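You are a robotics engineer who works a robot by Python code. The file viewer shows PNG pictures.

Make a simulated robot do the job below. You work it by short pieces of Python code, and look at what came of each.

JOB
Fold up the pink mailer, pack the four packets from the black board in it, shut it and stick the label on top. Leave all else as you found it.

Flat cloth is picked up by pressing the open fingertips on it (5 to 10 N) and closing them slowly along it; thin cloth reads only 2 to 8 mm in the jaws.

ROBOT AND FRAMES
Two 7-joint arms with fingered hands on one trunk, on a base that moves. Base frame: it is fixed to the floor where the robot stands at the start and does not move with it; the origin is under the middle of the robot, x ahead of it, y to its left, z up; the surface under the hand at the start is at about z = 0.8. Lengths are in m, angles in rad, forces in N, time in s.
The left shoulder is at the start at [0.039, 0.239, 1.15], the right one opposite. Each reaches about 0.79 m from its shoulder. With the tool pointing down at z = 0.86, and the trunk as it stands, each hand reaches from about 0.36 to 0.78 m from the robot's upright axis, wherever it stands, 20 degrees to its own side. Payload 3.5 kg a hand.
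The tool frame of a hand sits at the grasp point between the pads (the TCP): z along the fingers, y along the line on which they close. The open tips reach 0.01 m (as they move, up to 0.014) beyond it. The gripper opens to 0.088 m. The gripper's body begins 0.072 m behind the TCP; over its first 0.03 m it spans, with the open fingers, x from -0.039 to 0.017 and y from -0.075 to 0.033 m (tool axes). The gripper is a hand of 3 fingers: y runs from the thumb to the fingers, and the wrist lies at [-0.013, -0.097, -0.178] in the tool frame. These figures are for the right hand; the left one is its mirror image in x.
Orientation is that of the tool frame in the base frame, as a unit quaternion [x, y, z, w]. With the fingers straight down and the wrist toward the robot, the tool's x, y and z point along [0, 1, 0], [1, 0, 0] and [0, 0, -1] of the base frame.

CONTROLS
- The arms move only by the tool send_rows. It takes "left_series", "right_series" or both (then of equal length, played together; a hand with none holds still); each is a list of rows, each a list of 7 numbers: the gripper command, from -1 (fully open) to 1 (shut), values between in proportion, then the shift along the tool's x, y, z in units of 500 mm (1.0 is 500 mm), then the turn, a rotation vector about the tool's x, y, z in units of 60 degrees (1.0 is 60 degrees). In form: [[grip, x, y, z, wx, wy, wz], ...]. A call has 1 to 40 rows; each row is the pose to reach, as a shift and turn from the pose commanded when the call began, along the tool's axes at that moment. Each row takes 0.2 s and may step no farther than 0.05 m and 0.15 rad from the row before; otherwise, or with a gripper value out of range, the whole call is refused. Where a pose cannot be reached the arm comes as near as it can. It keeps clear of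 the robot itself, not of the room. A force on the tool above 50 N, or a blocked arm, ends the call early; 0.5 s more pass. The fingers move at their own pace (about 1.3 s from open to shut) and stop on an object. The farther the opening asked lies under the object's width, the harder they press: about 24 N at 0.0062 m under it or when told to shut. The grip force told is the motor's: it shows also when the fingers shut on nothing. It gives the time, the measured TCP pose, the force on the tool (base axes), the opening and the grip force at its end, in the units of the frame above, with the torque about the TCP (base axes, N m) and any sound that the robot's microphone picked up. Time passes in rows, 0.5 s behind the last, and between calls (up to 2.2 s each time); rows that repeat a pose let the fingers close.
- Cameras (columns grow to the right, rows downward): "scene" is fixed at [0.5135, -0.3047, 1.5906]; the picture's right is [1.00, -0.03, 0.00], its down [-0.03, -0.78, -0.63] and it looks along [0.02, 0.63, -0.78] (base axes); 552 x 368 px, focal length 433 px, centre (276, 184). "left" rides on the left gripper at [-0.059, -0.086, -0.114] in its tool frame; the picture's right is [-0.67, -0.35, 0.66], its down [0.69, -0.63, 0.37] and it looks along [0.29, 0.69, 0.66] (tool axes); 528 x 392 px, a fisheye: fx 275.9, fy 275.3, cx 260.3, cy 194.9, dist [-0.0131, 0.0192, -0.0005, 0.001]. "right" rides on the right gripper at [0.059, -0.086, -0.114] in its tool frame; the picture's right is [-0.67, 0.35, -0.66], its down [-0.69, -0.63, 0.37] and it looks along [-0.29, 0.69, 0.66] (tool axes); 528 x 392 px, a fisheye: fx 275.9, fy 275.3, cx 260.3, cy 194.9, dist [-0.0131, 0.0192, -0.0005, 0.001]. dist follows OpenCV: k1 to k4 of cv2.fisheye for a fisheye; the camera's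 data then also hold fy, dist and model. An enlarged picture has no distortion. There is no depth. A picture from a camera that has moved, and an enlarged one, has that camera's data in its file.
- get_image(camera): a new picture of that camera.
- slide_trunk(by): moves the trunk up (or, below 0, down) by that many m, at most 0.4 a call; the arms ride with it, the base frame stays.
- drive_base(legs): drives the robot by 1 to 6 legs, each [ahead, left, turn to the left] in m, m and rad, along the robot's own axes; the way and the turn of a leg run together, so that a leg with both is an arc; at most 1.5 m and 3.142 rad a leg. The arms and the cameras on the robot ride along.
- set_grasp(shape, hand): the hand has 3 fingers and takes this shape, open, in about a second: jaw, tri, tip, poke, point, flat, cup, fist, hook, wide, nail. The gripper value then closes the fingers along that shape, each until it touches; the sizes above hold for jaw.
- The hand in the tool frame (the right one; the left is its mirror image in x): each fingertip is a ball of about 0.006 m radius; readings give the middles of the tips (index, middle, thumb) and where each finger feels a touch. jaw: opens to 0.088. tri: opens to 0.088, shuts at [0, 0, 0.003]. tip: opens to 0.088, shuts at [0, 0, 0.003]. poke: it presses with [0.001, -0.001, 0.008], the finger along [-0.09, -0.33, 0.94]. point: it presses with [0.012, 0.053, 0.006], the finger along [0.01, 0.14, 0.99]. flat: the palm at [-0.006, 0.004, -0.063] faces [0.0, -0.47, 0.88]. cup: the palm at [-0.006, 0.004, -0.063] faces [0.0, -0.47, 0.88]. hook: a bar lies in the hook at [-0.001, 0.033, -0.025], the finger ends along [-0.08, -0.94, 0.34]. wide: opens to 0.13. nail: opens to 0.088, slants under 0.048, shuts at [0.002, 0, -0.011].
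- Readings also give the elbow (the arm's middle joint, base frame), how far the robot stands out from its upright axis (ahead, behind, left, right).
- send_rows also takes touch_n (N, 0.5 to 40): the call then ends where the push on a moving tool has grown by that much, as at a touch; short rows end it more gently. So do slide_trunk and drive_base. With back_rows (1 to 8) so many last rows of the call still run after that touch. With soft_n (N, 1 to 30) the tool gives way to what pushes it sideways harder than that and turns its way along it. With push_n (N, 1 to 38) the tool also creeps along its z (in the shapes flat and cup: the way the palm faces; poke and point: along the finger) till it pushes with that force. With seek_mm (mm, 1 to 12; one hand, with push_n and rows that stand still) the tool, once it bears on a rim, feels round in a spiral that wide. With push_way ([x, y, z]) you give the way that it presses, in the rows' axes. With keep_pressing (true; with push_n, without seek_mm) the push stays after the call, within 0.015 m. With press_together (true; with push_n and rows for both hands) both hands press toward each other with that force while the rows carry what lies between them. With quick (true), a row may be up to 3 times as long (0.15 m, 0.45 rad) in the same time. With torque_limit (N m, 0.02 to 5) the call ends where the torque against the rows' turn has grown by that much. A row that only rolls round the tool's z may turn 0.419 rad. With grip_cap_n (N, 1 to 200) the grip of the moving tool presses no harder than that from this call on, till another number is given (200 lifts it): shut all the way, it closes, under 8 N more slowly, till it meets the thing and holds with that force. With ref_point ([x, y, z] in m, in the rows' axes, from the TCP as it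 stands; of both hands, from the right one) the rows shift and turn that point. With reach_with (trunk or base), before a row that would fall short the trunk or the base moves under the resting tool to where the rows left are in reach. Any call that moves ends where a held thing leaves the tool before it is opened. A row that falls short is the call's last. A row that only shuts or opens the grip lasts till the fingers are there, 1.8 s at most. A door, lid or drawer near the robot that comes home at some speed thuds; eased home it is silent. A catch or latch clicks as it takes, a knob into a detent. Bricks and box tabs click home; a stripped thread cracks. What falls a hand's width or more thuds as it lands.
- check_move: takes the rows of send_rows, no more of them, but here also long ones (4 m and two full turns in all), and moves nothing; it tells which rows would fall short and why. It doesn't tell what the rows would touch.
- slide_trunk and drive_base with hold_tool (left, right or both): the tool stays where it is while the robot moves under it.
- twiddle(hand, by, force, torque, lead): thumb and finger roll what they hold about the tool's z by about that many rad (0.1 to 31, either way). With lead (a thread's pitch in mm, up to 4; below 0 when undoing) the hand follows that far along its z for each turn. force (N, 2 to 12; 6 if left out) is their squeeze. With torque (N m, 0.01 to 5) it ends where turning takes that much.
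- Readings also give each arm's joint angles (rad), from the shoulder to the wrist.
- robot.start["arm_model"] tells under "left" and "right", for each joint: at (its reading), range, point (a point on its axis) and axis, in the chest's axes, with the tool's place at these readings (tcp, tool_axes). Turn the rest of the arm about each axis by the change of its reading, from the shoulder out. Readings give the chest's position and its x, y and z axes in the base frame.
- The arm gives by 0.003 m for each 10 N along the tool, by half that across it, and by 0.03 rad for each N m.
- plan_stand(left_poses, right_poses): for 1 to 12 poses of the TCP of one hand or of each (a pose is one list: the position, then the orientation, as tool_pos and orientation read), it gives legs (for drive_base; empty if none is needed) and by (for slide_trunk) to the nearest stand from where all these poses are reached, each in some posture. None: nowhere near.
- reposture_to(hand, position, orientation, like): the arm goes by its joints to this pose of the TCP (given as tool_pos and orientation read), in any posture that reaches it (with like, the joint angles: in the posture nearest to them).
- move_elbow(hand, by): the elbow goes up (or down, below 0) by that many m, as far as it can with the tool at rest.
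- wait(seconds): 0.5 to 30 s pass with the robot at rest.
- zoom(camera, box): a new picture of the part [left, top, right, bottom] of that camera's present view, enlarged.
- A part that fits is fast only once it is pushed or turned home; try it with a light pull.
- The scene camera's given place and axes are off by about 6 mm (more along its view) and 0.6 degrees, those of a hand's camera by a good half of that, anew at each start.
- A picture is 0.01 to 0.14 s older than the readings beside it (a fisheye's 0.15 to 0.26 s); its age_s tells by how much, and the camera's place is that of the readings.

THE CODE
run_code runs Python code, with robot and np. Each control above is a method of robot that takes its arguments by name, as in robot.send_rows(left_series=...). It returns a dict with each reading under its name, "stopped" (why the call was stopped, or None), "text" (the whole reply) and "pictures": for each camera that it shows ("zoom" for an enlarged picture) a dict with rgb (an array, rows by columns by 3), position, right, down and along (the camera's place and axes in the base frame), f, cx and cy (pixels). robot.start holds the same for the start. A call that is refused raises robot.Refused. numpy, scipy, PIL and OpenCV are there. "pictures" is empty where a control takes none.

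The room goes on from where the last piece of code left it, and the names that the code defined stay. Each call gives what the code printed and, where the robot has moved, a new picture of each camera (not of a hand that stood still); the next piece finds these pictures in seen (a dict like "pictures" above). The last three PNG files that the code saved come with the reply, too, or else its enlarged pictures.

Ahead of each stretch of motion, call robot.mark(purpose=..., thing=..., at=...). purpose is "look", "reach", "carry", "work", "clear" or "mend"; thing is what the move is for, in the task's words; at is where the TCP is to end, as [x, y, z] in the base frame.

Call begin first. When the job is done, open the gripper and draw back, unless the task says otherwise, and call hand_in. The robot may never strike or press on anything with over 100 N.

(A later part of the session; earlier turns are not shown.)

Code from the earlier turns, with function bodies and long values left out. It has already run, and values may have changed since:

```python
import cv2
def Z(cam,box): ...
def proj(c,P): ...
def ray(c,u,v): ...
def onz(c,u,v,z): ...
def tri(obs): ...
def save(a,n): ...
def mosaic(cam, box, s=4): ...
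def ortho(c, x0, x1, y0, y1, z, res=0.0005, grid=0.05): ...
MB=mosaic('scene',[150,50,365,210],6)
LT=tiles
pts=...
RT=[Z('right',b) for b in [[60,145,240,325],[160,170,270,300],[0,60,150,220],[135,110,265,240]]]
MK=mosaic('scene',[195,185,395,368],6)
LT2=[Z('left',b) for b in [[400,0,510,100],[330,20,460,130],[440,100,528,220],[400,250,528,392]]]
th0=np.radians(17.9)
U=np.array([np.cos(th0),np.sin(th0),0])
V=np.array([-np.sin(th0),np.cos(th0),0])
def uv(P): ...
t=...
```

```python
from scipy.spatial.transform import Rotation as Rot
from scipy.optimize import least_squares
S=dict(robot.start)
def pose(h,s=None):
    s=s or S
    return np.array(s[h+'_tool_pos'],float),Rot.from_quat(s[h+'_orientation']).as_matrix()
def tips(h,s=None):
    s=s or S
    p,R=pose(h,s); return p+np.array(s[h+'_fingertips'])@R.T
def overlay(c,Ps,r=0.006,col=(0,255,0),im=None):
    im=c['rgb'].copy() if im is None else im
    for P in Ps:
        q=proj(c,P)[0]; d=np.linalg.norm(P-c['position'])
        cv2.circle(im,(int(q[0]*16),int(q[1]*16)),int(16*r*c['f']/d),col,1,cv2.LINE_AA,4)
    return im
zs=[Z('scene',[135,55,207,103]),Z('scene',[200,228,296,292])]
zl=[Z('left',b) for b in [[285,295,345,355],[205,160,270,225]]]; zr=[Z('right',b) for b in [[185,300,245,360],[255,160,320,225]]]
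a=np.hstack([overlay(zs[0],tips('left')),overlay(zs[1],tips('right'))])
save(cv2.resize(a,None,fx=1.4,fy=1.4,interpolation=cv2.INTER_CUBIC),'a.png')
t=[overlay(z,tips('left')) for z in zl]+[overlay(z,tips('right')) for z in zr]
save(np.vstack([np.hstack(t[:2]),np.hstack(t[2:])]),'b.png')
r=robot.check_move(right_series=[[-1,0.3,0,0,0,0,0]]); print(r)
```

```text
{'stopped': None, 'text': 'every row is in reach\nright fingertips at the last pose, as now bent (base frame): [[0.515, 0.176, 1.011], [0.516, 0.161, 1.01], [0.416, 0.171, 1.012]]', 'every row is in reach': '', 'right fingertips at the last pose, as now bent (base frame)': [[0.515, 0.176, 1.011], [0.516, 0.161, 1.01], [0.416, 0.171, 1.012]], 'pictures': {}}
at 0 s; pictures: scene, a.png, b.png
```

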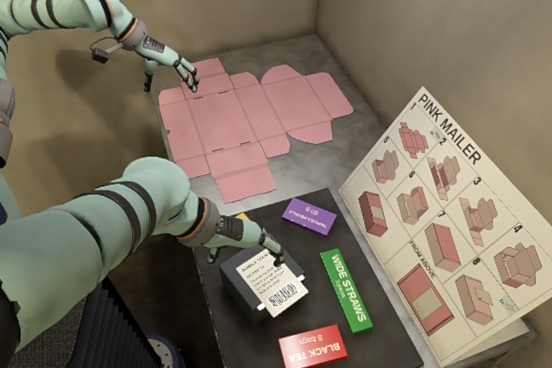

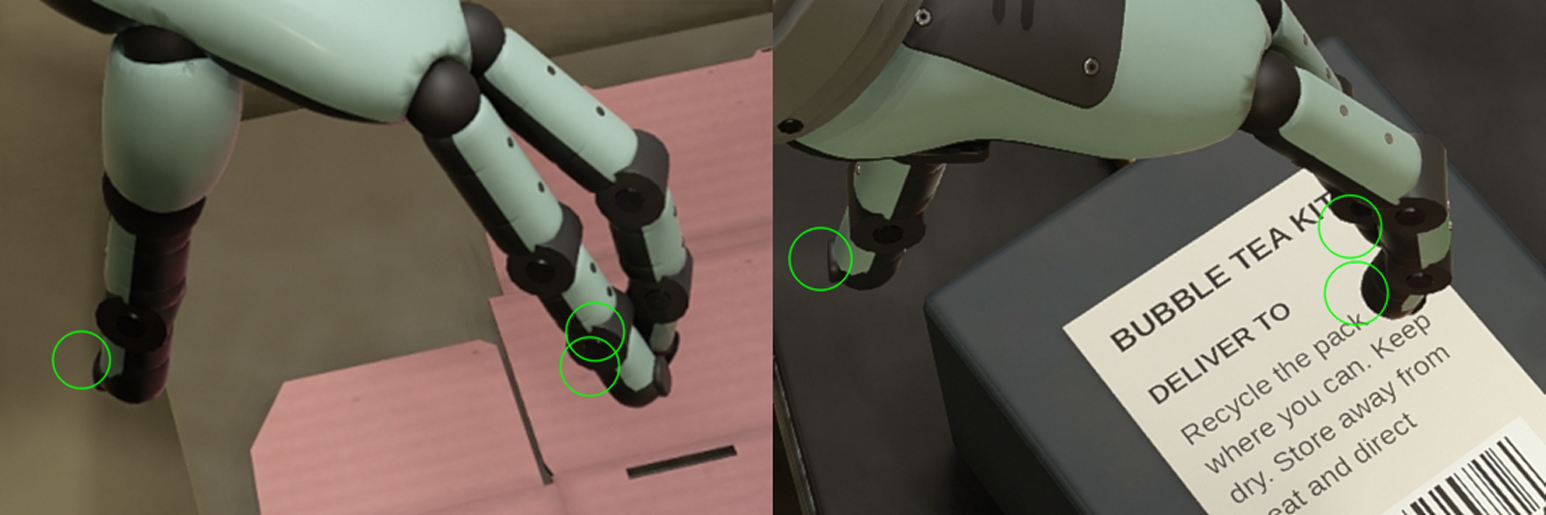

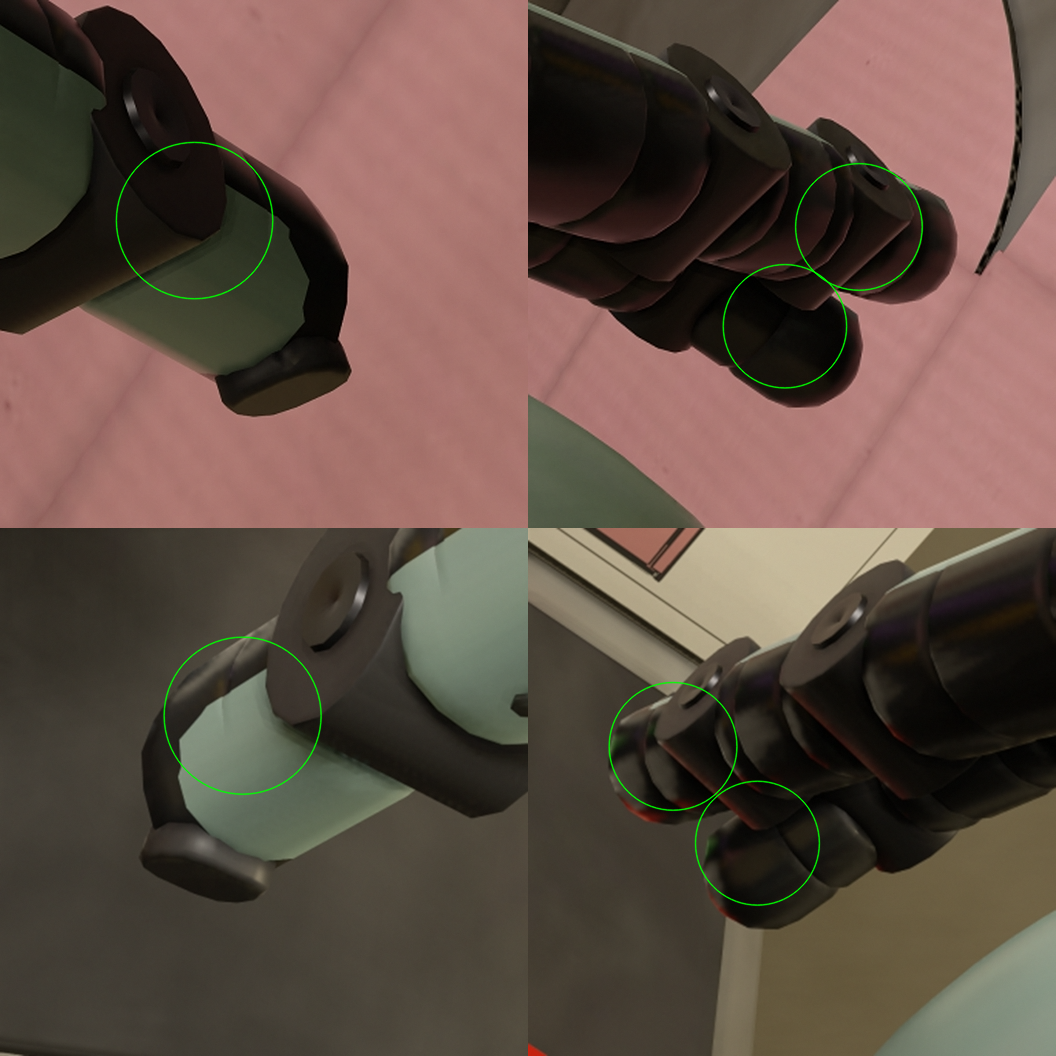

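```python
RAW={}
# observation store: (camera name, raw camera dict, tool pose or None, u, v, point id)
OBS=[]; KNOWN=[]
def camtool(name,s=None):
    return None if name=='scene' else pose(name,s)
def strip(c): return {k:v for k,v in c.items() if k!='rgb'}
def addobs(pid,name,c,u,v,tp=None): OBS.append((pid,name,strip(c),tp if tp is not None else camtool(name),u,v))
def addknown(P,name,c,u,v,sig=0.001,tp=None): KNOWN.append((np.array(P),name,strip(c),tp if tp is not None else camtool(name),u,v,sig))
for k,(a,i,b) in pts.items():
    addobs('b_'+k,'scene',MB,*a); addobs('b_'+k,'left',LT[i],*b)
addobs('b_Rin_back','right',RT[2],103,158)
def sub(p,i): return (p[0]-528*(i%2),p[1]-528*(i//2))
oth={
'pur1':((591,76),(2,(256,708)),(1,(567,268))),
'pur2':((851,180),(2,(453,729)),(1,(654,212))),
'pur3':((790,300),(2,(481,799)),(1,(688,316))),
'pur4':((523,188),(2,(289,797)),(1,(591,373))),
'yel1':((288,166),(2,(58,854)),(1,(787,391))),
'lab1':((246,502),(0,(204,306)),(0,(264,300))),
'lab2':((473,794),(1,(822,387)),(0,(283,189))),
'lab3':((681,640),(1,(810,125)),(0,(155,263))),
'lab4':(None,(0,(231,110)),(0,(133,351))),
'grn1':((750,410),(3,(578,672)),(1,(727,153))),
'grn2':((858,381),(3,(628,601)),(1,(672,162))),
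'grn3':((1068,848),(3,(986,844)),None),
'grn4':((945,886),(3,(969,913)),None),
'red1':((850,837),(1,(849,157)),None),
'red2':((915,1023),(1,(960,227)),None),
'red3':((501,927),(1,(756,421)),None),
'yel2':(None,(2,(308,898)),(1,(819,256))),
'yel3':(None,(2,(289,986)),(1,(950,222))),
'yel4':(None,(2,(4,961)),(1,(921,371))),
}
for k,(a,b,c) in oth.items():
    if a: addobs(k,'scene',MK,*a)
    if b: addobs(k,'right',RT[b[0]],*sub(b[1],b[0]))
    if c: addobs(k,'left',LT2[c[0]],*sub(c[1],c[0]))
tl=tips('left');tr=tips('right')
addknown(tl[2],'scene',zs[0],133/1.4,372/1.4); addknown(tl[0],'scene',zs[0],635/1.4,378/1.4)
addknown(tr[2],'scene',zs[1],868/1.4-552,258/1.4); addknown(tr[1],'scene',zs[1],1392/1.4-552,290/1.4)
addknown(tl[0],'left',zl[1],893-528,242,0.0015); addknown(tl[1],'left',zl[1],800-528,345,0.0015); addknown(tl[2],'left',zl[0],265,295,0.003)
addknown(tr[0],'right',zr[1],672-528,760-528,0.0015); addknown(tr[1],'right',zr[1],767-528,868-528,0.0015); addknown(tr[2],'right',zr[0],228,780-528,0.003)
CAL={n:np.zeros(6) for n in ['scene','left','right']}
def corr(c,name,tp,cal=None):
    x=(cal or CAL)[name]; Rt=np.eye(3) if name=='scene' else tp[1]
    dR=Rot.from_rotvec(Rt@x[3:]).as_matrix(); o=dict(c)
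    o['position']=c['position']+Rt@x[:3]
    for k in ['right','down','along']: o[k]=dR@c[k]
    return o
ZB=[0.802,0.01]
def bundle():
    ids=sorted(set(o[0] for o in OBS))
    P0=np.array([tri([(corr(o[2],o[1],o[3]),o[4],o[5]) for o in OBS if o[0]==k])[0] for k in ids])
    names=['scene','left','right']
    def res(x):
        cal={n:x[6*i:6*i+6] for i,n in enumerate(names)}; zb=x[18]; P=x[19:].reshape(-1,3); r=[]
        for pid,n,c,tp,u,v in OBS:
            cc=corr(c,n,tp,cal); r+=list(np.cross(ray(cc,u,v),P[ids.index(pid)]-cc['position'])/0.0006)
        for Pk,n,c,tp,u,v,sg in KNOWN:
            cc=corr(c,n,tp,cal); r+=list(np.cross(ray(cc,u,v),Pk-cc['position'])/sg)
        for i,k in enumerate(ids):
            if k.startswith('b_'): r.append((P[i,2]-zb)/0.0005)
        for n in names:
            k=1 if n=='scene' else 0.6
            r+=list(cal[n][:3]/(0.006*k))+list(cal[n][3:]/(0.008*k))
        r.append((zb-ZB[0])/ZB[1])
        return np.array(r)
    x0=np.concatenate([CAL[n] for n in names]+[[ZB[0]],P0.ravel()])
    o=least_squares(res,x0,loss='soft_l1',x_scale=0.001)
    for i,n in enumerate(names): CAL[n]=o.x[6*i:6*i+6]
    print('cost',o.cost,'zb',o.x[18],CAL)
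    return dict(zip(ids,o.x[19:].reshape(-1,3)))
PT=bundle()
for k,P in PT.items():
    e=[round(1000*float(np.linalg.norm(np.cross(ray(corr(o[2],o[1],o[3]),o[4],o[5]),P-corr(o[2],o[1],o[3])['position']))),1) for o in OBS if o[0]==k]
    print(k,P,uv(P),e)
```

```text
cost 551.4013624567663 zb 0.8051580221660944 {'scene': array([-0.0057, -0.0014,  0.002 ,  0.0012,  0.0027,  0.0022]), 'left': array([ 0.0002,  0.0047, -0.001 , -0.0004,  0.0018, -0.0024]), 'right': array([ 0.002 ,  0.002 ,  0.0001, -0.0003,  0.0008,  0.0026])}
b_Lin_back [0.3621 0.8419 0.8052] [0.6033 0.6899 0.8052] [0.2, 0.2]
b_Lout_back [0.3927 0.7662 0.8048] [0.6092 0.6084 0.8048] [1.1, 1.2]
b_Rin_back [0.5273 0.3211 0.8053] [0.6005 0.1435 0.8053] [0.2, 0.3, 0.0]
b_Rin_front [0.4074 0.2832 0.805 ] [0.4747 0.1443 0.805 ] [0.2, 0.3]
b_Rout_back [0.5096 0.4009 0.8051] [0.6082 0.2249 0.8051] [0.8, 0.6]
b_Rout_front [0.376  0.3583 0.805 ] [0.4679 0.2254 0.805 ] [0.3, 0.3]
b_baseLB [0.4188 0.6886 0.8054] [0.6102 0.5265 0.8054] [0.5, 0.5]
b_baseLF [0.2841 0.6458 0.8053] [0.4688 0.5272 0.8053] [0.6, 0.5]
b_baseRB [0.4851 0.4775 0.8051] [0.6083 0.3053 0.8051] [0.4, 0.5]
b_baseRF [0.3515 0.4343 0.8052] [0.468  0.3053 0.8052] [0.2, 0.1]
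b_earRB_tip [0.5601 0.4357 0.8052] [0.6669 0.2425 0.8052] [0.2, 0.2]
b_frontL [0.2128 0.6223 0.8052] [0.3938 0.5268 0.8052] [0.6, 0.6]
b_frontR [0.2791 0.4125 0.8051] [0.3924 0.3067 0.8051] [0.1, 0.1]
b_notchL [0.2423 0.5275 0.8052] [0.3927 0.4274 0.8052] [0.1, 0.1]
b_notchR [0.249  0.5062 0.8052] [0.3925 0.4051 0.8052] [0.6, 0.6]
grn1 [0.6078 0.1343 0.828 ] [ 0.6197 -0.0591  0.828 ] [0.5, 0.6, 0.5]
grn2 [0.6456 0.1438 0.8274] [ 0.6585 -0.0615  0.8274] [0.1, 0.2, 0.1]
grn3 [ 0.6886 -0.0188  0.827 ] [ 0.6495 -0.2295  0.827 ] [0.6, 0.6]
grn4 [ 0.6508 -0.0285  0.8281] [ 0.6105 -0.2271  0.8281] [0.6, 0.6]
lab1 [0.4448 0.072  0.8844] [ 0.4453 -0.0682  0.8844] [2.1, 1.6, 0.8]
lab2 [ 0.5108 -0.0211  0.8885] [ 0.4796 -0.1771  0.8885] [0.3, 0.4, 0.2]
lab3 [0.5725 0.0228 0.8902] [ 0.5518 -0.1543  0.8902] [0.2, 0.9, 0.8]
lab4 [0.506  0.1151 0.8905] [ 0.5169 -0.046   0.8905] [0.1, 0.1]
pur1 [0.5593 0.2491 0.8699] [0.6088 0.0652 0.8699] [3.8, 19.9, 20.1]
pur2 [0.6231 0.202  0.863 ] [0.655  0.0007 0.863 ] [22.9, 7.9, 32.2]
pur3 [0.6279 0.1825 0.8134] [ 0.6536 -0.0194  0.8134] [2.8, 7.3, 57.0]
pur4 [0.5405 0.2367 0.814 ] [0.5871 0.0591 0.814 ] [4.8, 2.6, 47.0]
red1 [ 0.624  -0.0128  0.8263] [ 0.5899 -0.204   0.8263] [0.3, 0.3]
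red2 [ 0.636  -0.0681  0.8274] [ 0.5843 -0.2603  0.8274] [0.3, 0.3]
red3 [ 0.5196 -0.0352  0.8247] [ 0.4836 -0.1932  0.8247] [1.3, 1.4]
yel1 [0.4503 0.241  0.826 ] [0.5026 0.0909 0.826 ] [0.6, 0.8, 0.2]
yel2 [0.4972 0.1779 0.8275] [0.5277 0.0164 0.8275] [0.1, 0.1]
yel3 [0.4588 0.1481 0.8248] [ 0.4821 -0.0001  0.8248] [0.3, 0.3]
yel4 [0.4105 0.2122 0.826 ] [0.4558 0.0758 0.826 ] [0.4, 0.4]
at 0 s; pictures: none, as the robot has not moved
```

```python
OBS[:]=[o for o in OBS if not(o[0].startswith('pur') and o[1]=='left')]
for k,p in {'pur3':(654,212),'pur2':(567,268),'pur1':(591,373),'pur4':(688,316)}.items(): addobs(k,'left',LT2[1],*sub(p,1))
PT=bundle()
for k,P in PT.items():
    e=[round(1000*float(np.linalg.norm(np.cross(ray(corr(o[2],o[1],o[3]),o[4],o[5]),P-corr(o[2],o[1],o[3])['position']))),1) for o in OBS if o[0]==k]
    print(k,uv(P),e)
TW=np.stack([U,V,[0,0,1]],1)   # table -> base
def W(p): return TW@np.array(p,float)
def orthoT(c,u0,u1,v0,v1,z,res=0.0005,grid=0.05):
    c2=dict(c)
    for k in ['position','right','down','along']: c2[k]=TW.T@c[k]
    return ortho(c2,u0,u1,v0,v1,z,res,grid)
save(orthoT(corr(MB,'scene',None),0.37,0.92,0.12,0.72,PT['b_baseRF'][2],0.0004),'a.png')
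```

```text
cost 34.27350473459303 zb 0.8039824917892564 {'scene': array([-0.0051, -0.0029,  0.0039,  0.0008,  0.0032,  0.002 ]), 'left': array([ 0.0011,  0.0041, -0.0013, -0.0002,  0.0012, -0.0022]), 'right': array([ 0.0024,  0.0018,  0.0001, -0.001 , -0.0024,  0.0031])}
b_Lin_back [0.604 0.692 0.804] [0.1, 0.1]
b_Lout_back [0.6099 0.6103 0.8036] [1.2, 1.2]
b_Rin_back [0.6011 0.1436 0.804 ] [0.3, 0.4, 0.4]
b_Rin_front [0.4749 0.1446 0.8039] [0.2, 0.2]
b_Rout_back [0.6088 0.2255 0.804 ] [0.9, 0.7]
b_Rout_front [0.4681 0.226  0.8039] [0.2, 0.2]
b_baseLB [0.6109 0.5281 0.8042] [0.5, 0.5]
b_baseLF [0.469  0.5289 0.8042] [0.6, 0.5]
b_baseRB [0.609  0.3061 0.8039] [0.3, 0.4]
b_baseRF [0.4682 0.3062 0.8041] [0.2, 0.2]
b_earRB_tip [0.6677 0.2431 0.804 ] [0.2, 0.3]
b_frontL [0.3937 0.5286 0.804 ] [0.6, 0.6]
b_frontR [0.3922 0.3077 0.804 ] [0.1, 0.1]
b_notchL [0.3926 0.4289 0.804 ] [0.0, 0.0]
b_notchR [0.3925 0.4064 0.804 ] [0.6, 0.5]
grn1 [ 0.6203 -0.0597  0.8271] [0.5, 0.5, 0.6]
grn2 [ 0.6592 -0.0622  0.8265] [0.2, 0.3, 0.1]
grn3 [ 0.65   -0.2308  0.8266] [0.6, 0.5]
grn4 [ 0.6109 -0.2283  0.8277] [0.6, 0.6]
lab1 [ 0.4454 -0.0687  0.8838] [2.0, 1.6, 0.8]
lab2 [ 0.4797 -0.178   0.888 ] [0.2, 0.4, 0.2]
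lab3 [ 0.5522 -0.1551  0.8896] [0.2, 0.8, 0.9]
lab4 [ 0.5172 -0.0464  0.8899] [0.1, 0.1]
pur1 [0.6209 0.0907 0.8256] [0.3, 0.2, 0.5]
pur2 [0.6921 0.0146 0.8273] [0.5, 0.8, 0.2]
pur3 [ 0.6502 -0.0244  0.8263] [0.5, 0.4, 1.1]
pur4 [0.5789 0.0514 0.8266] [0.7, 0.8, 0.3]
red1 [ 0.5902 -0.2051  0.8259] [0.2, 0.2]
red2 [ 0.5846 -0.2616  0.8271] [0.3, 0.3]
red3 [ 0.4836 -0.1942  0.8242] [1.3, 1.5]
yel1 [0.5029 0.0908 0.8249] [0.4, 0.6, 0.2]
yel2 [0.5281 0.016  0.8264] [0.2, 0.2]
yel3 [ 0.4823 -0.0005  0.8238] [0.3, 0.3]
yel4 [0.456  0.0756 0.8247] [0.3, 0.3]
at 0 s; pictures: a.png
```

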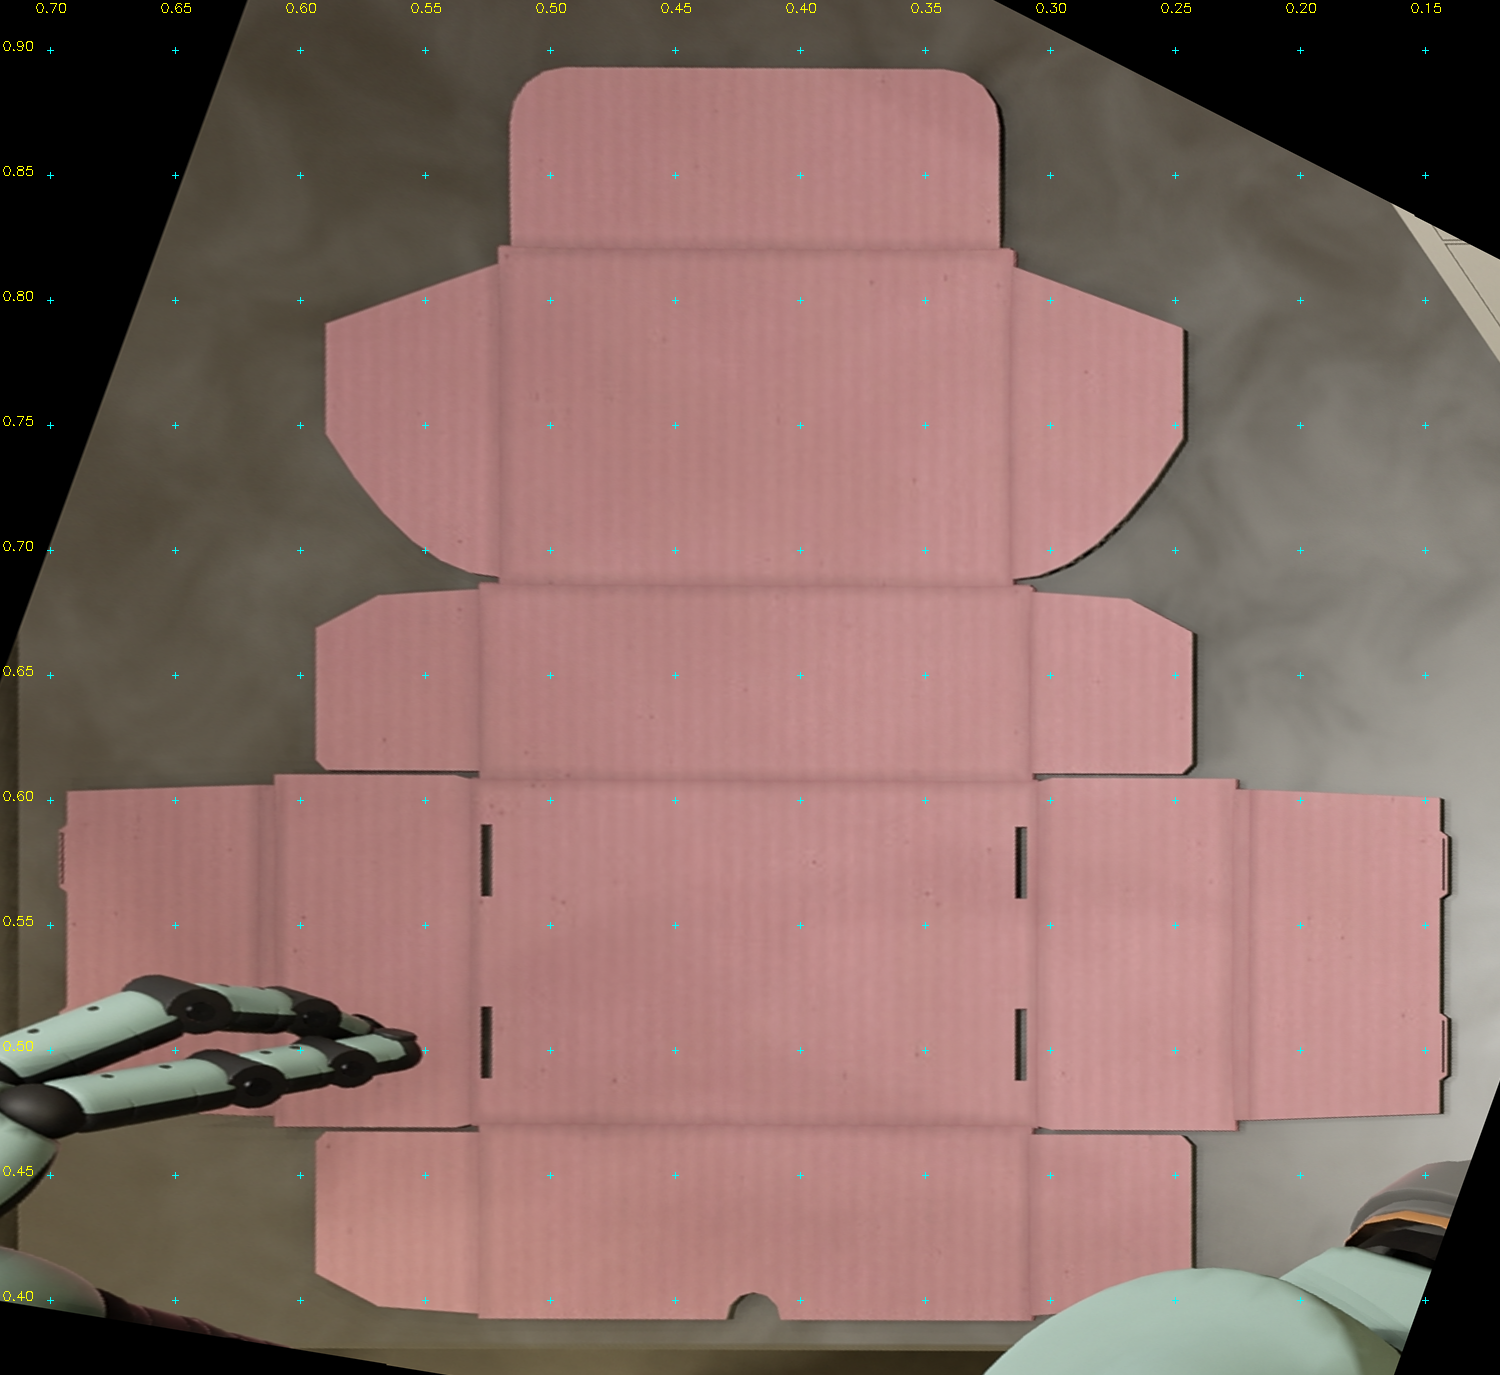

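```python
AM=robot.start['arm_model']
def fk_chest(h,q):
    m=AM[h]; R=np.eye(3); t=np.zeros(3); P=[];A=[]
    for i in range(7):
        a=np.array(m['axis'][i]);a/=np.linalg.norm(a); p=np.array(m['point'][i])
        P.append(R@p+t);A.append(R@a)
        Ri=Rot.from_rotvec(a*(q[i]-m['at'][i])).as_matrix()
        t=R@(p-Ri@p)+t; R=R@Ri
    T=np.array(m['tool_axes']).T; u_,_,v_=np.linalg.svd(T)
    return R@np.array(m['tcp'])+t,R@(u_@v_),np.array(P),np.array(A)
def chestT(s=None):
    s=s or S
    return TW.T@np.array(s['chest position']),TW.T@np.array(s['chest axes']).T
def chest_at(u,v,hd,dz=0):
    Rz=Rot.from_euler('z',np.radians(hd)).as_matrix()
    return np.array([u,v,0])+Rz@np.array([0.0135,0,1.148+dz]),Rz@Rot.from_euler('y',0.142).as_matrix()
def fk(h,q,ch):
    p,R,P,A=fk_chest(h,q); return ch[0]+ch[1]@p,ch[1]@R,ch[0]+P@ch[1].T,A@ch[1].T
def ik(h,q,ch,p,R,it=60):
    q=np.array(q,float); rg=np.array(AM[h]['range'])
    for k in range(it):
        p0,R0,P,A=fk(h,q,ch)
        e=np.concatenate([p-p0,0.3*Rot.from_matrix(R@R0.T).as_rotvec()])
        if np.linalg.norm(e)<2e-4: break
        J=np.vstack([np.cross(A,p0-P).T,0.3*A.T])
        free=np.ones(7,bool)
        for _ in range(3):
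            Jf=J*free; dq=Jf.T@np.linalg.solve(Jf@Jf.T+1e-4*np.eye(6),e)
            bad=((q<=rg[:,0]+0.031)&(dq<0))|((q>=rg[:,1]-0.031)&(dq>0))
            if not (bad&free).any(): break
            free&=~bad
        dq*=min(1,0.3/max(np.abs(dq).max(),1e-9)); q=np.clip(q+dq,rg[:,0]+0.03,rg[:,1]-0.03)
    return q,np.linalg.norm(e)
RD=np.array([[0,1,0],[1,0,0],[0,0,-1.]])
def ori(yaw=0,pitch=0,roll=0):
    # table frame. yaw: heading of tool y, left positive. pitch>0: fingers swing forward (wrist goes back and down). roll>0: tips swing to tool +x (left)
    return Rot.from_euler('z',yaw,degrees=True).as_matrix()@RD@Rot.from_euler('y',roll,degrees=True).as_matrix()@Rot.from_euler('x',-pitch,degrees=True).as_matrix()
print(ori(0,30,0)[:,2],ori(0,0,30)[:,2])
for h in ['left','right']:
    p,R,P,A=fk(h,S[h+'_joint angles'],chestT()); print(p,uv(S[h+'_tool_pos']),P[3],uv(S[h+'_elbow'])); print(P)
def family(h,ch,p,R,n=60,seed=0):
    rg=np.array(AM[h]['range']); rs=np.random.RandomState(seed); out=[]
    for i in range(n):
        q,e=ik(h,rg[:,0]+rs.rand(7)*(rg[:,1]-rg[:,0]),ch,np.array(p),R,100)
        if e<1e-3: out.append((q,fk(h,q,ch)[2],np.min(np.minimum(q-rg[:,0],rg[:,1]-q))))
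    return out
ch=chest_at(0.02,0.2,5)
for h,p,R in [('left',[0.56,0.49,0.81],ori(-20)),('right',[0.42,0.35,0.81],ori(0))]:
    F=family(h,ch,p,R); F.sort(key=lambda f:f[1][3][2])
    for q,P,m in F[::2]: print(h,np.round(q,2),np.round(P[3],2),round(m,2))
c=corr(robot.start['pictures']['scene'],'scene',None)
for z in [0.1,0.2]: print(onz(c,185,360,z),onz(c,165,335,z),onz(corr(LT2[3],'left',pose('left')),322,42,z),onz(corr(LT2[3],'left',pose('left')),527,230,z))
```

```text
[ 0.5    0.    -0.866] [ 0.     0.5   -0.866]
[0.423  0.3179 1.0139] [0.4255 0.32   1.0113] [0.1034 0.5154 1.1212] [0.1022 0.5156 1.1195]
[[0.1027 0.1479 1.1437]
 [0.111  0.2145 1.1504]
 [0.1003 0.3035 1.1397]
 [0.1034 0.5154 1.1212]
 [0.1896 0.4809 1.1453]
 [0.3345 0.3599 1.1916]
 [0.3661 0.3497 1.1477]]
[ 0.4493 -0.1257  1.0132] [ 0.4526 -0.1234  1.0117] [ 0.2283 -0.3062  1.3568] [ 0.2261 -0.3051  1.3596]
[[-0.0036 -0.1814  1.1437]
 [-0.0039 -0.2414  1.1742]
 [ 0.0602 -0.2664  1.2327]
 [ 0.2283 -0.3062  1.3568]
 [ 0.2857 -0.2433  1.3127]
 [ 0.353  -0.1076  1.1908]
 [ 0.3845 -0.1179  1.1469]]
left [0.61 0.03 0.38 1.6  2.83 1.82 1.98] [0.22 0.45 0.89] 0.03
left [0.61 0.02 0.38 1.6  2.83 1.82 1.97] [0.22 0.45 0.89] 0.04
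left [ 0.56  0.22  0.16  1.6   0.96 -1.72  0.13] [0.21 0.51 0.89] 0.62
left [ 0.68 -0.1   0.55  1.6   0.72 -1.86 -0.15] [0.23 0.42 0.89] 0.3
left [ 0.76 -0.21  0.72  1.61  0.6  -1.87 -0.28] [0.24 0.39 0.91] 0.19
left [ 0.58  0.62 -0.25  1.6   1.14 -1.42  0.37] [0.2  0.6  0.93] 0.92
left [ 0.91 -0.33  0.99  1.62  0.43 -1.85 -0.49] [0.26 0.35 0.94] 0.07
left [ 0.93 -0.35  1.02  1.62  2.38  1.85  1.46] [0.26 0.35 0.94] 0.06
left [ 0.61  0.72 -0.37  1.6  -2.71  1.32  2.82] [0.2  0.63 0.95] 0.15
left [ 0.87  1.03 -0.92  1.62  1.24 -0.93  0.61] [0.23 0.67 1.04] 0.9
left [ 0.93  1.07 -1.02  1.62 -2.35  0.86 -2.95] [0.23 0.68 1.06] 0.05
left [ 0.94  1.07 -1.04  1.62 -2.35  0.86 -2.95] [0.23 0.68 1.06] 0.06
left [ 1.07  1.12 -1.24  1.62 -2.29  0.74 -2.82] [0.25 0.68 1.09] 0.18
left [ 1.74 -0.29  2.26  1.61  2.04  1.43  0.96] [0.34 0.31 1.11] 0.11
left [ 1.81 -0.23  2.39  1.61  2.02  1.34  0.91] [0.35 0.32 1.13] 0.17
left [ 1.89 -0.14  2.53  1.61  1.99  1.25  0.85] [0.36 0.33 1.15] 0.03
left [ 1.71  1.04 -2.2   1.61 -2.49  0.24 -1.87] [0.3  0.63 1.2 ] 0.36
left [ 1.79  0.98 -2.35  1.61 -2.83  0.18 -1.4 ] [0.31 0.61 1.21] 0.03
left [ 1.81  0.96 -2.38  1.61  0.26 -0.17  1.99] [0.32 0.61 1.22] 0.18
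left [ 1.87  0.9  -2.5   1.61  2.81  0.17 -0.66] [0.32 0.59 1.23] 0.05
left [ 1.89  0.88 -2.54  1.61 -0.37 -0.18  2.74] [0.33 0.59 1.23] 0.03
right [ 0.49 -0.37 -0.72  1.54  0.08 -1.99  1.52] [0.18 0.11 0.89] 0.03
right [ 0.48 -0.37 -0.72  1.54  0.08 -1.98  1.51] [0.18 0.11 0.89] 0.03
right [ 0.48 -0.37 -0.72  1.54  1.91  1.98 -2.93] [0.18 0.11 0.89] 0.03
right [ 0.55 -0.31 -0.76  1.55  1.96  2.05 -2.9 ] [0.2  0.1  0.89] 0.09
right [ 0.61 -0.25 -0.82  1.55  0.32 -2.11  1.74] [0.22 0.09 0.89] 0.15
right [ 0.71 -0.18 -0.9   1.55  0.49 -2.17  1.89] [0.24 0.08 0.9 ] 0.23
right [ 0.75 -0.15 -0.93  1.56  0.56 -2.19  1.95] [0.26 0.07 0.91] 0.26
right [ 0.8  -0.11 -0.97  1.56  2.22  2.21 -2.68] [0.27 0.07 0.91] 0.29
right [ 1.66  0.09 -1.74  1.57 -2.82  1.7  -1.54] [0.39 0.09 1.11] 0.04
right [ 1.68  0.09 -1.76  1.57 -2.8   1.69 -1.52] [0.39 0.09 1.12] 0.06
right [ 1.77  0.07 -1.84  1.57 -2.67  1.58 -1.41] [0.39 0.1  1.14] 0.19
right [ 1.84  0.04 -1.9   1.57 -2.58  1.5  -1.33] [0.38 0.11 1.16] 0.28
[0.2132 0.1595 0.1   ] [0.1352 0.2461 0.1   ] [0.2048 0.1431 0.1   ] [-0.079   0.2003  0.1   ]
[0.233  0.1283 0.2   ] [0.1602 0.2091 0.2   ] [0.2067 0.1658 0.2   ] [-0.0494  0.2175  0.2   ]
at 0 s; pictures: none, as the robot has not moved
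```

```python
def swivel_ik(h,q,ch,p,R,ez):
    # solve with elbow height ez (null space)
    q,e=ik(h,q,ch,p,R); rg=np.array(AM[h]['range'])
    for k in range(60):
        p0,R0,P,A=fk(h,q,ch); J=np.vstack([np.cross(A,p0-P).T,A.T]); n=np.linalg.svd(J)[2][-1]
        g=(np.cross(A[:3],P[3]-P[:3]).T@n[:3])[2]; d=ez-P[3][2]
        if abs(d)<0.004 or abs(g)<0.01: break
        q2,e2=ik(h,np.clip(q+n*np.clip(d/g,-0.15,0.15),rg[:,0]+.03,rg[:,1]-.03),ch,p,R)
        if e2>1e-3: break
        q,e=q2,e2
    return q,e
def margin(h,q):
    rg=np.array(AM[h]['range']); return np.min(np.minimum(q-rg[:,0],rg[:,1]-q))
QL=np.array([0.58,0.62,-0.25,1.6,1.14,-1.42,0.37]); QR=QL*np.array([1,1,-1,1,-1,-1,-1])
keys=[('left','hold',[0.575,0.46,0.81],ori(-65)),('left','hold2',[0.54,0.44,0.81],ori(-20)),('left','Lscoop',[0.54,0.53,0.81],ori(-80,10)),('left','Lscoop2',[0.49,0.5,0.81],ori(0,10)),('left','Lroll',[0.54,0.39,0.95],ori(-90)),('left','Lpinch',[0.54,0.39,0.83],ori(-90)),
('right','front',[0.41,0.35,0.80],ori(0,10)),('right','front2',[0.53,0.35,0.86],ori(0,10)),('right','ear',[0.655,0.26,0.80],ori(90,10)),('right','ear2',[0.55,0.31,0.85],ori(90,0,-20)),('right','Rscoop',[0.54,0.16,0.80],ori(90,10)),('right','Rroll',[0.54,0.31,0.95],ori(90)),('right','Rpinch',[0.54,0.31,0.83],ori(90)),('right','pk',[0.63,-0.145,0.82],ori(0)),('right','pk2',[0.54,-0.23,0.82],ori(85)),('right','tuck',[0.62,0.28,1.07],ori(0))]
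for st in [(0.04,0.16,5,0.0),(0.06,0.16,5,0.08),(0.09,0.17,0,0.08)]:
    ch=chest_at(*st); print(st)
    for h,n,p,R in keys:
        q,e=swivel_ik(h,QL if h=='left' else QR,ch,np.array(p),R,1.0+st[3])
        P=fk(h,q,ch)[2]
        print('  ',h,n,round(e,4),np.round(q,2),'elb',np.round(P[3],2),'w',np.round(P[5],2),'m',round(margin(h,q),2))
```

```text
(0.04, 0.16, 5, 0.0)
   left hold 0.0 [ 0.81  0.82 -0.54  1.25  1.93 -1.41 -0.59] elb [0.26 0.6  1.  ] w [0.55 0.55 0.99] m 0.93
   left hold2 0.0 [ 0.64  0.97 -0.65  1.79  1.16 -1.13  0.66] elb [0.21 0.63 1.  ] w [0.45 0.49 0.99] m 0.72
   left Lscoop 0.0 [ 0.76  0.84 -0.37  0.99  2.32 -1.77 -1.  ] elb [0.25 0.61 1.  ] w [0.53 0.66 0.97] m 0.54
   left Lscoop2 0.0 [ 0.29  1.1  -0.49  2.05  0.69 -1.05  1.16] elb [0.12 0.66 1.  ] w [0.36 0.51 0.97] m 0.47
   left Lroll 0.0 [ 0.93  0.62 -0.2   1.47  2.25 -2.27 -0.17] elb [0.3  0.55 1.  ] w [0.55 0.49 1.13] m 0.59
   left Lpinch 0.0 [ 0.87  0.76 -0.6   1.35  2.09 -1.67 -0.68] elb [0.28 0.58 1.  ] w [0.55 0.49 1.01] m 0.77
   right front 0.2197 [-0.65 -0.37 -0.67  1.73 -2.83 -0.12  2.52] elb [-0.06  0.05  0.93] w [0.17 0.18 0.82] m 0.03
   right front2 0.249 [ 0.26 -0.37 -0.2   1.33 -2.83  0.25  2.7 ] elb [0.16 0.05 0.87] w [0.41 0.17 0.83] m 0.03
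   right ear 0.0191 [ 1.4   0.05 -0.94  0.15 -1.48  1.21  1.3 ] elb [0.4  0.04 1.06] w [0.65 0.13 0.96] m 0.12
   right ear2 0.0 [ 1.14  0.28 -0.98  1.41 -2.57  1.16  2.42] elb [ 0.39 -0.05  1.  ] w [0.5  0.21 1.02] m 0.29
   right Rscoop 0.0 [ 0.97  0.68 -0.99  1.46 -1.74  0.99  2.  ] elb [ 0.37 -0.18  1.  ] w [0.55 0.03 0.96] m 1.0
   right Rroll 0.0 [ 1.18  0.01 -0.39  1.25 -2.83  1.89  1.97] elb [0.38 0.02 1.01] w [0.55 0.21 1.13] m 0.03
   right Rpinch 0.0 [ 1.16  0.17 -0.85  1.11 -2.3   1.31  2.17] elb [ 0.39 -0.02  1.  ] w [0.55 0.21 1.01] m 0.56
   right pk 0.0 [ 0.59  0.99 -0.47  1.64  1.04 -1.27  1.01] elb [ 0.28 -0.29  1.  ] w [ 0.53 -0.16  1.  ] m 0.88
   right pk2 0.0 [ 0.49  1.01 -0.13  1.22 -2.09  1.87  1.07] elb [ 0.26 -0.31  1.  ] w [ 0.54 -0.33  1.  ] m 0.77
   right tuck 0.3332 [ 0.72 -0.37  0.11  1.42 -2.83  0.73  2.68] elb [0.26 0.07 0.92] w [0.53 0.15 1.  ] m 0.03
(0.06, 0.16, 5, 0.08)
   left hold 0.0 [ 0.81  0.85 -0.83  1.15  2.02 -1.1  -0.85] elb [0.28 0.6  1.08] w [0.55 0.55 0.99] m 0.84
   left hold2 0.0 [ 0.65  0.99 -0.93  1.69  0.94 -0.81  0.72] elb [0.23 0.64 1.08] w [0.45 0.49 0.99] m 0.82
   left Lscoop 0.0 [ 0.78  0.87 -0.74  0.83  2.5  -1.51 -1.35] elb [0.27 0.61 1.08] w [0.53 0.66 0.97] m 0.36
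   left Lscoop2 0.0 [ 0.33  1.11 -0.79  1.91  0.33 -0.83  1.39] elb [0.15 0.66 1.08] w [0.36 0.51 0.97] m 0.6
   left Lroll 0.0 [ 0.83  0.79 -0.49  1.52  2.13 -1.79 -0.51] elb [0.29 0.59 1.08] w [0.55 0.49 1.13] m 0.73
   left Lpinch 0.0 [ 0.87  0.8  -0.89  1.28  2.11 -1.33 -0.95] elb [0.29 0.59 1.08] w [0.55 0.49 1.01] m 0.75
   right front 0.0 [ 0.38 -0.37 -0.99  1.24 -0.28 -1.66  1.77] elb [0.19 0.07 0.96] w [0.28 0.34 0.96] m 0.03
   right front2 0.2201 [ 0.17 -0.37 -0.15  1.36 -2.83  0.41  2.54] elb [0.15 0.04 0.95] w [0.41 0.15 0.88] m 0.03
   right ear 0.0357 [ 1.28 -0.04 -0.79  0.06 -1.58  1.12  1.17] elb [0.4  0.05 1.1 ] w [0.63 0.13 0.96] m 0.03
   right ear2 0.0 [ 1.17  0.3  -1.27  1.33 -2.49  0.83  2.68] elb [ 0.41 -0.05  1.08] w [0.5  0.21 1.02] m 0.32
   right Rscoop 0.0 [ 1.02  0.66 -1.31  1.33 -1.4   0.68  1.87] elb [ 0.39 -0.17  1.08] w [0.55 0.03 0.96] m 1.06
   right Rroll 0.0 [ 1.14  0.19 -0.78  1.29 -2.43  1.46  2.24] elb [ 0.41 -0.03  1.08] w [0.55 0.21 1.13] m 0.44
   right Rpinch 0.0 [ 1.18  0.2  -1.2   1.02 -1.95  0.94  2.25] elb [ 0.41 -0.02  1.08] w [0.55 0.21 1.01] m 0.6
   right pk 0.0 [ 0.59  1.02 -0.74  1.56  0.86 -0.97  1.11] elb [ 0.29 -0.29  1.08] w [ 0.53 -0.16  1.  ] m 0.96
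   right pk2 0.0 [ 0.47  1.04 -0.4   1.13 -1.79  1.55  1.05] elb [ 0.27 -0.31  1.08] w [ 0.54 -0.33  1.  ] m 1.07
   right tuck 0.3033 [ 0.55 -0.37  0.06  1.42 -2.83  0.63  2.63] elb [0.25 0.06 0.97] w [0.52 0.14 1.01] m 0.03
(0.09, 0.17, 0, 0.08)
   left hold 0.0 [ 0.59  1.01 -0.73  1.42  1.94 -1.   -0.74] elb [0.29 0.64 1.08] w [0.55 0.55 0.99] m 0.93
   left hold2 0.0 [ 0.42  1.09 -0.78  1.88  0.81 -0.85  0.85] elb [0.24 0.66 1.08] w [0.45 0.49 0.99] m 0.63
   left Lscoop 0.0 [ 0.51  1.04 -0.6   1.17  2.46 -1.36 -1.3 ] elb [0.27 0.65 1.08] w [0.53 0.66 0.97] m 0.4
   left Lscoop2 0.0 [ 0.03  1.12 -0.58  2.05  0.25 -0.87  1.42] elb [0.15 0.67 1.08] w [0.36 0.51 0.97] m 0.46
   left Lroll 0.0 [ 0.64  0.94 -0.41  1.76  2.12 -1.7  -0.44] elb [0.3  0.62 1.08] w [0.55 0.49 1.13] m 0.75
   left Lpinch 0.0 [ 0.69  0.96 -0.81  1.54  2.03 -1.24 -0.86] elb [0.31 0.62 1.08] w [0.55 0.49 1.01] m 0.83
   right front 0.0001 [ 0.31 -0.37 -1.11  1.27 -0.29 -1.68  1.77] elb [0.19 0.07 0.96] w [0.28 0.34 0.96] m 0.03
   right front2 0.2192 [-0.   -0.37 -0.38  1.33 -2.83  0.07  2.69] elb [0.13 0.05 0.95] w [0.37 0.18 0.86] m 0.03
   right ear 0.0264 [ 1.26 -0.09 -0.84  0.13 -1.59  1.11  1.21] elb [0.41 0.04 1.1 ] w [0.64 0.13 0.96] m 0.1
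   right ear2 0.0 [ 1.19  0.24 -1.33  1.38 -2.53  0.84  2.73] elb [ 0.42 -0.06  1.08] w [0.5  0.21 1.02] m 0.27
   right Rscoop 0.0 [ 1.04  0.62 -1.35  1.38 -1.45  0.67  1.91] elb [ 0.4  -0.18  1.08] w [0.55 0.03 0.96] m 1.02
   right Rroll 0.0 [ 1.16  0.16 -0.87  1.35 -2.39  1.43  2.31] elb [ 0.42 -0.04  1.08] w [0.55 0.21 1.13] m 0.47
   right Rpinch 0.0 [ 1.19  0.15 -1.25  1.09 -1.99  0.93  2.31] elb [ 0.42 -0.03  1.08] w [0.55 0.21 1.01] m 0.56
   right pk 0.0 [ 0.63  1.   -0.82  1.6   0.84 -0.98  1.11] elb [ 0.29 -0.3   1.08] w [ 0.53 -0.16  1.  ] m 0.92
   right pk2 0.0 [ 0.52  1.04 -0.5   1.17 -1.77  1.54  1.06] elb [ 0.27 -0.31  1.08] w [ 0.54 -0.33  1.  ] m 1.09
   right tuck 0.3048 [ 0.61 -0.37  0.12  1.43 -2.83  0.97  2.43] elb [0.28 0.05 0.98] w [0.56 0.1  1.03] m 0.03
at 0 s; pictures: none, as the robot has not moved
```

```python
keys=[('right','hold',[0.565,0.375,0.81],ori(75)),('left','front',[0.41,0.47,0.80],ori(0,10)),('left','front2',[0.53,0.47,0.86],ori(0,10)),
('left','hold',[0.53,0.45,0.81],ori(-40)),('right','ear',[0.655,0.26,0.80],ori(90,10)),('right','ear2',[0.55,0.31,0.85],ori(90,0,-20)),('right','earF',[0.43,0.26,0.80],ori(90,10)),('right','Rscoop',[0.54,0.16,0.80],ori(90,10)),('right','Rroll',[0.54,0.31,0.95],ori(90)),('right','Rpinch',[0.54,0.31,0.83],ori(90)),
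('left','Lscoop',[0.54,0.53,0.81],ori(-80,10)),('left','Lroll',[0.54,0.39,0.95],ori(-90)),('left','Lpinch',[0.54,0.39,0.83],ori(-90)),('left','Lear',[0.62,0.45,0.85],ori(-30)),
('right','pk',[0.63,-0.145,0.82],ori(0)),('right','pk2',[0.54,-0.23,0.82],ori(85)),('right','put',[0.57,0.29,0.82],ori(0)),('right','put2',[0.54,0.29,0.82],ori(90)),('left','tuck',[0.62,0.3,1.07],ori(0))]
def best(h,ch,p,R,dz):
    q0=np.array([0.9,0.5,-0.6,1.4,1.5,-1.4,0.0]); q0=q0 if h=='left' else q0*np.array([1,1,-1,1,-1,-1,-1])
    return swivel_ik(h,q0,ch,np.array(p),R,1.02+dz)
for st in [(0.06,0.14,20,0.0),(0.07,0.17,18,0.03)]:
    ch=chest_at(*st); print(st)
    for h,n,p,R in keys:
        q,e=best(h,ch,p,R,st[3]); P=fk(h,q,ch)[2]
        print('  ',h,n,round(e,4),np.round(q,2),'elb',np.round(P[3],2),'w',np.round(P[5],2),'m',round(margin(h,q),2))
```

```text
(0.06, 0.14, 20, 0.0)
   right hold 0.0 [ 1.19  0.39 -1.09  1.25 -2.37  1.01  2.96] elb [0.47 0.   1.02] w [0.55 0.28 0.99] m 0.04
   left front 0.0 [ 0.58  1.12 -0.95  2.17  0.53 -1.04  1.35] elb [0.06 0.66 1.02] w [0.28 0.48 0.96] m 0.34
   left front2 0.0 [ 0.87  0.91 -0.87  1.86  0.89 -1.14  1.12] elb [0.16 0.63 1.02] w [0.4  0.48 1.02] m 0.65
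   left hold 0.0 [ 0.96  0.81 -0.92  1.49  1.63 -1.04 -0.09] elb [0.19 0.61 1.02] w [0.46 0.52 0.99] m 1.02
   right ear 0.0 [ 1.09  0.63 -0.99  1.06 -1.59  0.93  1.93] elb [ 0.48 -0.07  1.02] w [0.67 0.13 0.96] m 1.03
   right ear2 0.0 [ 1.1   0.63 -1.07  1.74 -2.68  1.14  2.83] elb [ 0.48 -0.07  1.02] w [0.5  0.21 1.02] m 0.17
   right earF 0.0 [ 0.78  0.76 -1.06  2.01 -2.51  0.9   2.97] elb [ 0.43 -0.15  0.97] w [0.44 0.13 0.96] m 0.03
   right Rscoop 0.0 [ 0.75  1.03 -0.93  1.81 -1.81  0.77  2.34] elb [ 0.43 -0.22  1.02] w [0.55 0.03 0.96] m 0.66
   right Rroll 0.0 [ 1.11  0.51 -0.65  1.65 -2.46  1.64  2.48] elb [ 0.48 -0.04  1.02] w [0.55 0.21 1.13] m 0.41
   right Rpinch 0.0 [ 1.11  0.6  -1.04  1.53 -2.2   1.1   2.64] elb [ 0.48 -0.06  1.02] w [0.55 0.21 1.01] m 0.36
   left Lscoop 0.0 [ 1.14  0.39  0.    0.44  1.84 -2.07 -1.13] elb [0.28 0.53 1.03] w [0.53 0.66 0.97] m 0.4
   left Lroll 0.0 [ 1.14  0.35 -0.29  1.2   2.18 -2.35 -0.29] elb [0.29 0.51 1.02] w [0.55 0.49 1.13] m 0.52
   left Lpinch 0.0 [ 1.13  0.49 -0.79  1.05  2.14 -1.71 -0.83] elb [0.27 0.54 1.02] w [0.55 0.49 1.01] m 0.72
   left Lear 0.0 [ 1.1   0.54 -0.71  1.13  1.51 -1.22  0.  ] elb [0.26 0.55 1.02] w [0.54 0.51 1.03] m 0.94
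   right pk 0.0434 [ 0.03  0.78  0.32  1.84 -2.83  1.47  2.97] elb [ 0.27 -0.27  0.93] w [ 0.54 -0.2   1.  ] m 0.03
   right pk2 0.0 [-0.17  1.11  0.32  1.53 -1.88  1.7   1.2 ] elb [ 0.26 -0.34  1.02] w [ 0.54 -0.33  1.  ] m 0.98
   right put 0.2426 [ 0.19 -0.37  0.22  1.54 -2.83  0.58  2.49] elb [0.19 0.04 0.86] w [0.46 0.11 0.81] m 0.03
   right put2 0.0 [ 1.07  0.65 -1.04  1.57 -2.19  1.07  2.63] elb [ 0.48 -0.08  1.02] w [0.55 0.19 1.  ] m 0.37
   left tuck 0.0 [ 1.33 -0.23  0.08  1.38  0.76 -2.31  0.94] elb [0.32 0.34 1.04] w [0.52 0.31 1.25] m 0.17
(0.07, 0.17, 18, 0.03)
   right hold 0.0 [ 1.13  0.41 -1.13  1.3  -2.38  0.95  2.97] elb [0.47 0.01 1.03] w [0.55 0.28 0.99] m 0.03
   left front 0.0 [ 0.64  1.11 -1.17  2.19  0.34 -1.08  1.6 ] elb [0.1  0.69 1.05] w [0.28 0.48 0.96] m 0.33
   left front2 0.0 [ 0.87  0.93 -1.    1.92  0.74 -1.13  1.31] elb [0.18 0.66 1.05] w [0.4  0.48 1.02] m 0.59
   left hold 0.0 [ 0.95  0.84 -1.05  1.56  1.51 -0.88  0.01] elb [0.21 0.64 1.05] w [0.46 0.52 0.99] m 0.95
   right ear 0.0 [ 1.09  0.65 -1.13  1.05 -1.4   0.84  1.84] elb [ 0.48 -0.06  1.05] w [0.67 0.13 0.96] m 1.02
   right ear2 0.0 [ 1.09  0.67 -1.18  1.78 -2.68  1.03  2.91] elb [ 0.48 -0.07  1.05] w [0.5  0.21 1.02] m 0.09
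   right earF 0.0 [ 0.75  0.8  -1.14  2.   -2.5   0.77  2.97] elb [ 0.43 -0.15  1.  ] w [0.44 0.13 0.96] m 0.03
   right Rscoop 0.0 [ 0.74  1.05 -1.02  1.77 -1.69  0.67  2.22] elb [ 0.42 -0.21  1.05] w [0.55 0.03 0.96] m 0.74
   right Rroll 0.0 [ 1.08  0.6  -0.76  1.72 -2.35  1.49  2.55] elb [ 0.48 -0.05  1.05] w [0.55 0.21 1.13] m 0.45
   right Rpinch 0.0 [ 1.09  0.64 -1.13  1.56 -2.15  0.98  2.66] elb [ 0.48 -0.06  1.05] w [0.55 0.21 1.01] m 0.34
   left Lscoop 0.0 [ 1.06  0.66 -0.87  0.75  2.48 -1.61 -1.23] elb [0.26 0.6  1.05] w [0.53 0.66 0.97] m 0.38
   left Lroll 0.0 [ 1.1   0.5  -0.55  1.33  2.16 -1.98 -0.42] elb [0.29 0.57 1.05] w [0.55 0.49 1.13] m 0.7
   left Lpinch 0.0 [ 1.12  0.56 -0.98  1.15  2.16 -1.47 -0.87] elb [0.28 0.58 1.05] w [0.55 0.49 1.01] m 0.71
   left Lear 0.0 [ 1.07  0.62 -0.88  1.24  1.47 -1.06  0.11] elb [0.27 0.59 1.05] w [0.54 0.51 1.03] m 1.02
   right pk 0.0314 [ 0.02  0.74  0.28  1.78 -2.83  1.37  2.97] elb [ 0.26 -0.24  0.95] w [ 0.54 -0.19  1.  ] m 0.03
   right pk2 0.0 [-0.13  1.13  0.2   1.41 -1.81  1.65  1.09] elb [ 0.26 -0.31  1.05] w [ 0.54 -0.33  1.  ] m 1.02
   right put 0.224 [ 0.11 -0.37  0.18  1.55 -2.83  0.54  2.49] elb [0.18 0.06 0.89] w [0.45 0.12 0.83] m 0.03
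   right put2 0.0 [ 1.07  0.69 -1.17  1.6  -2.11  0.93  2.66] elb [ 0.48 -0.08  1.05] w [0.55 0.19 1.  ] m 0.34
   left tuck 0.0 [ 1.24 -0.07 -0.22  1.48  0.98 -2.31  1.2 ] elb [0.34 0.41 1.05] w [0.52 0.31 1.25] m 0.33
at 0 s; pictures: none, as the robot has not moved
```

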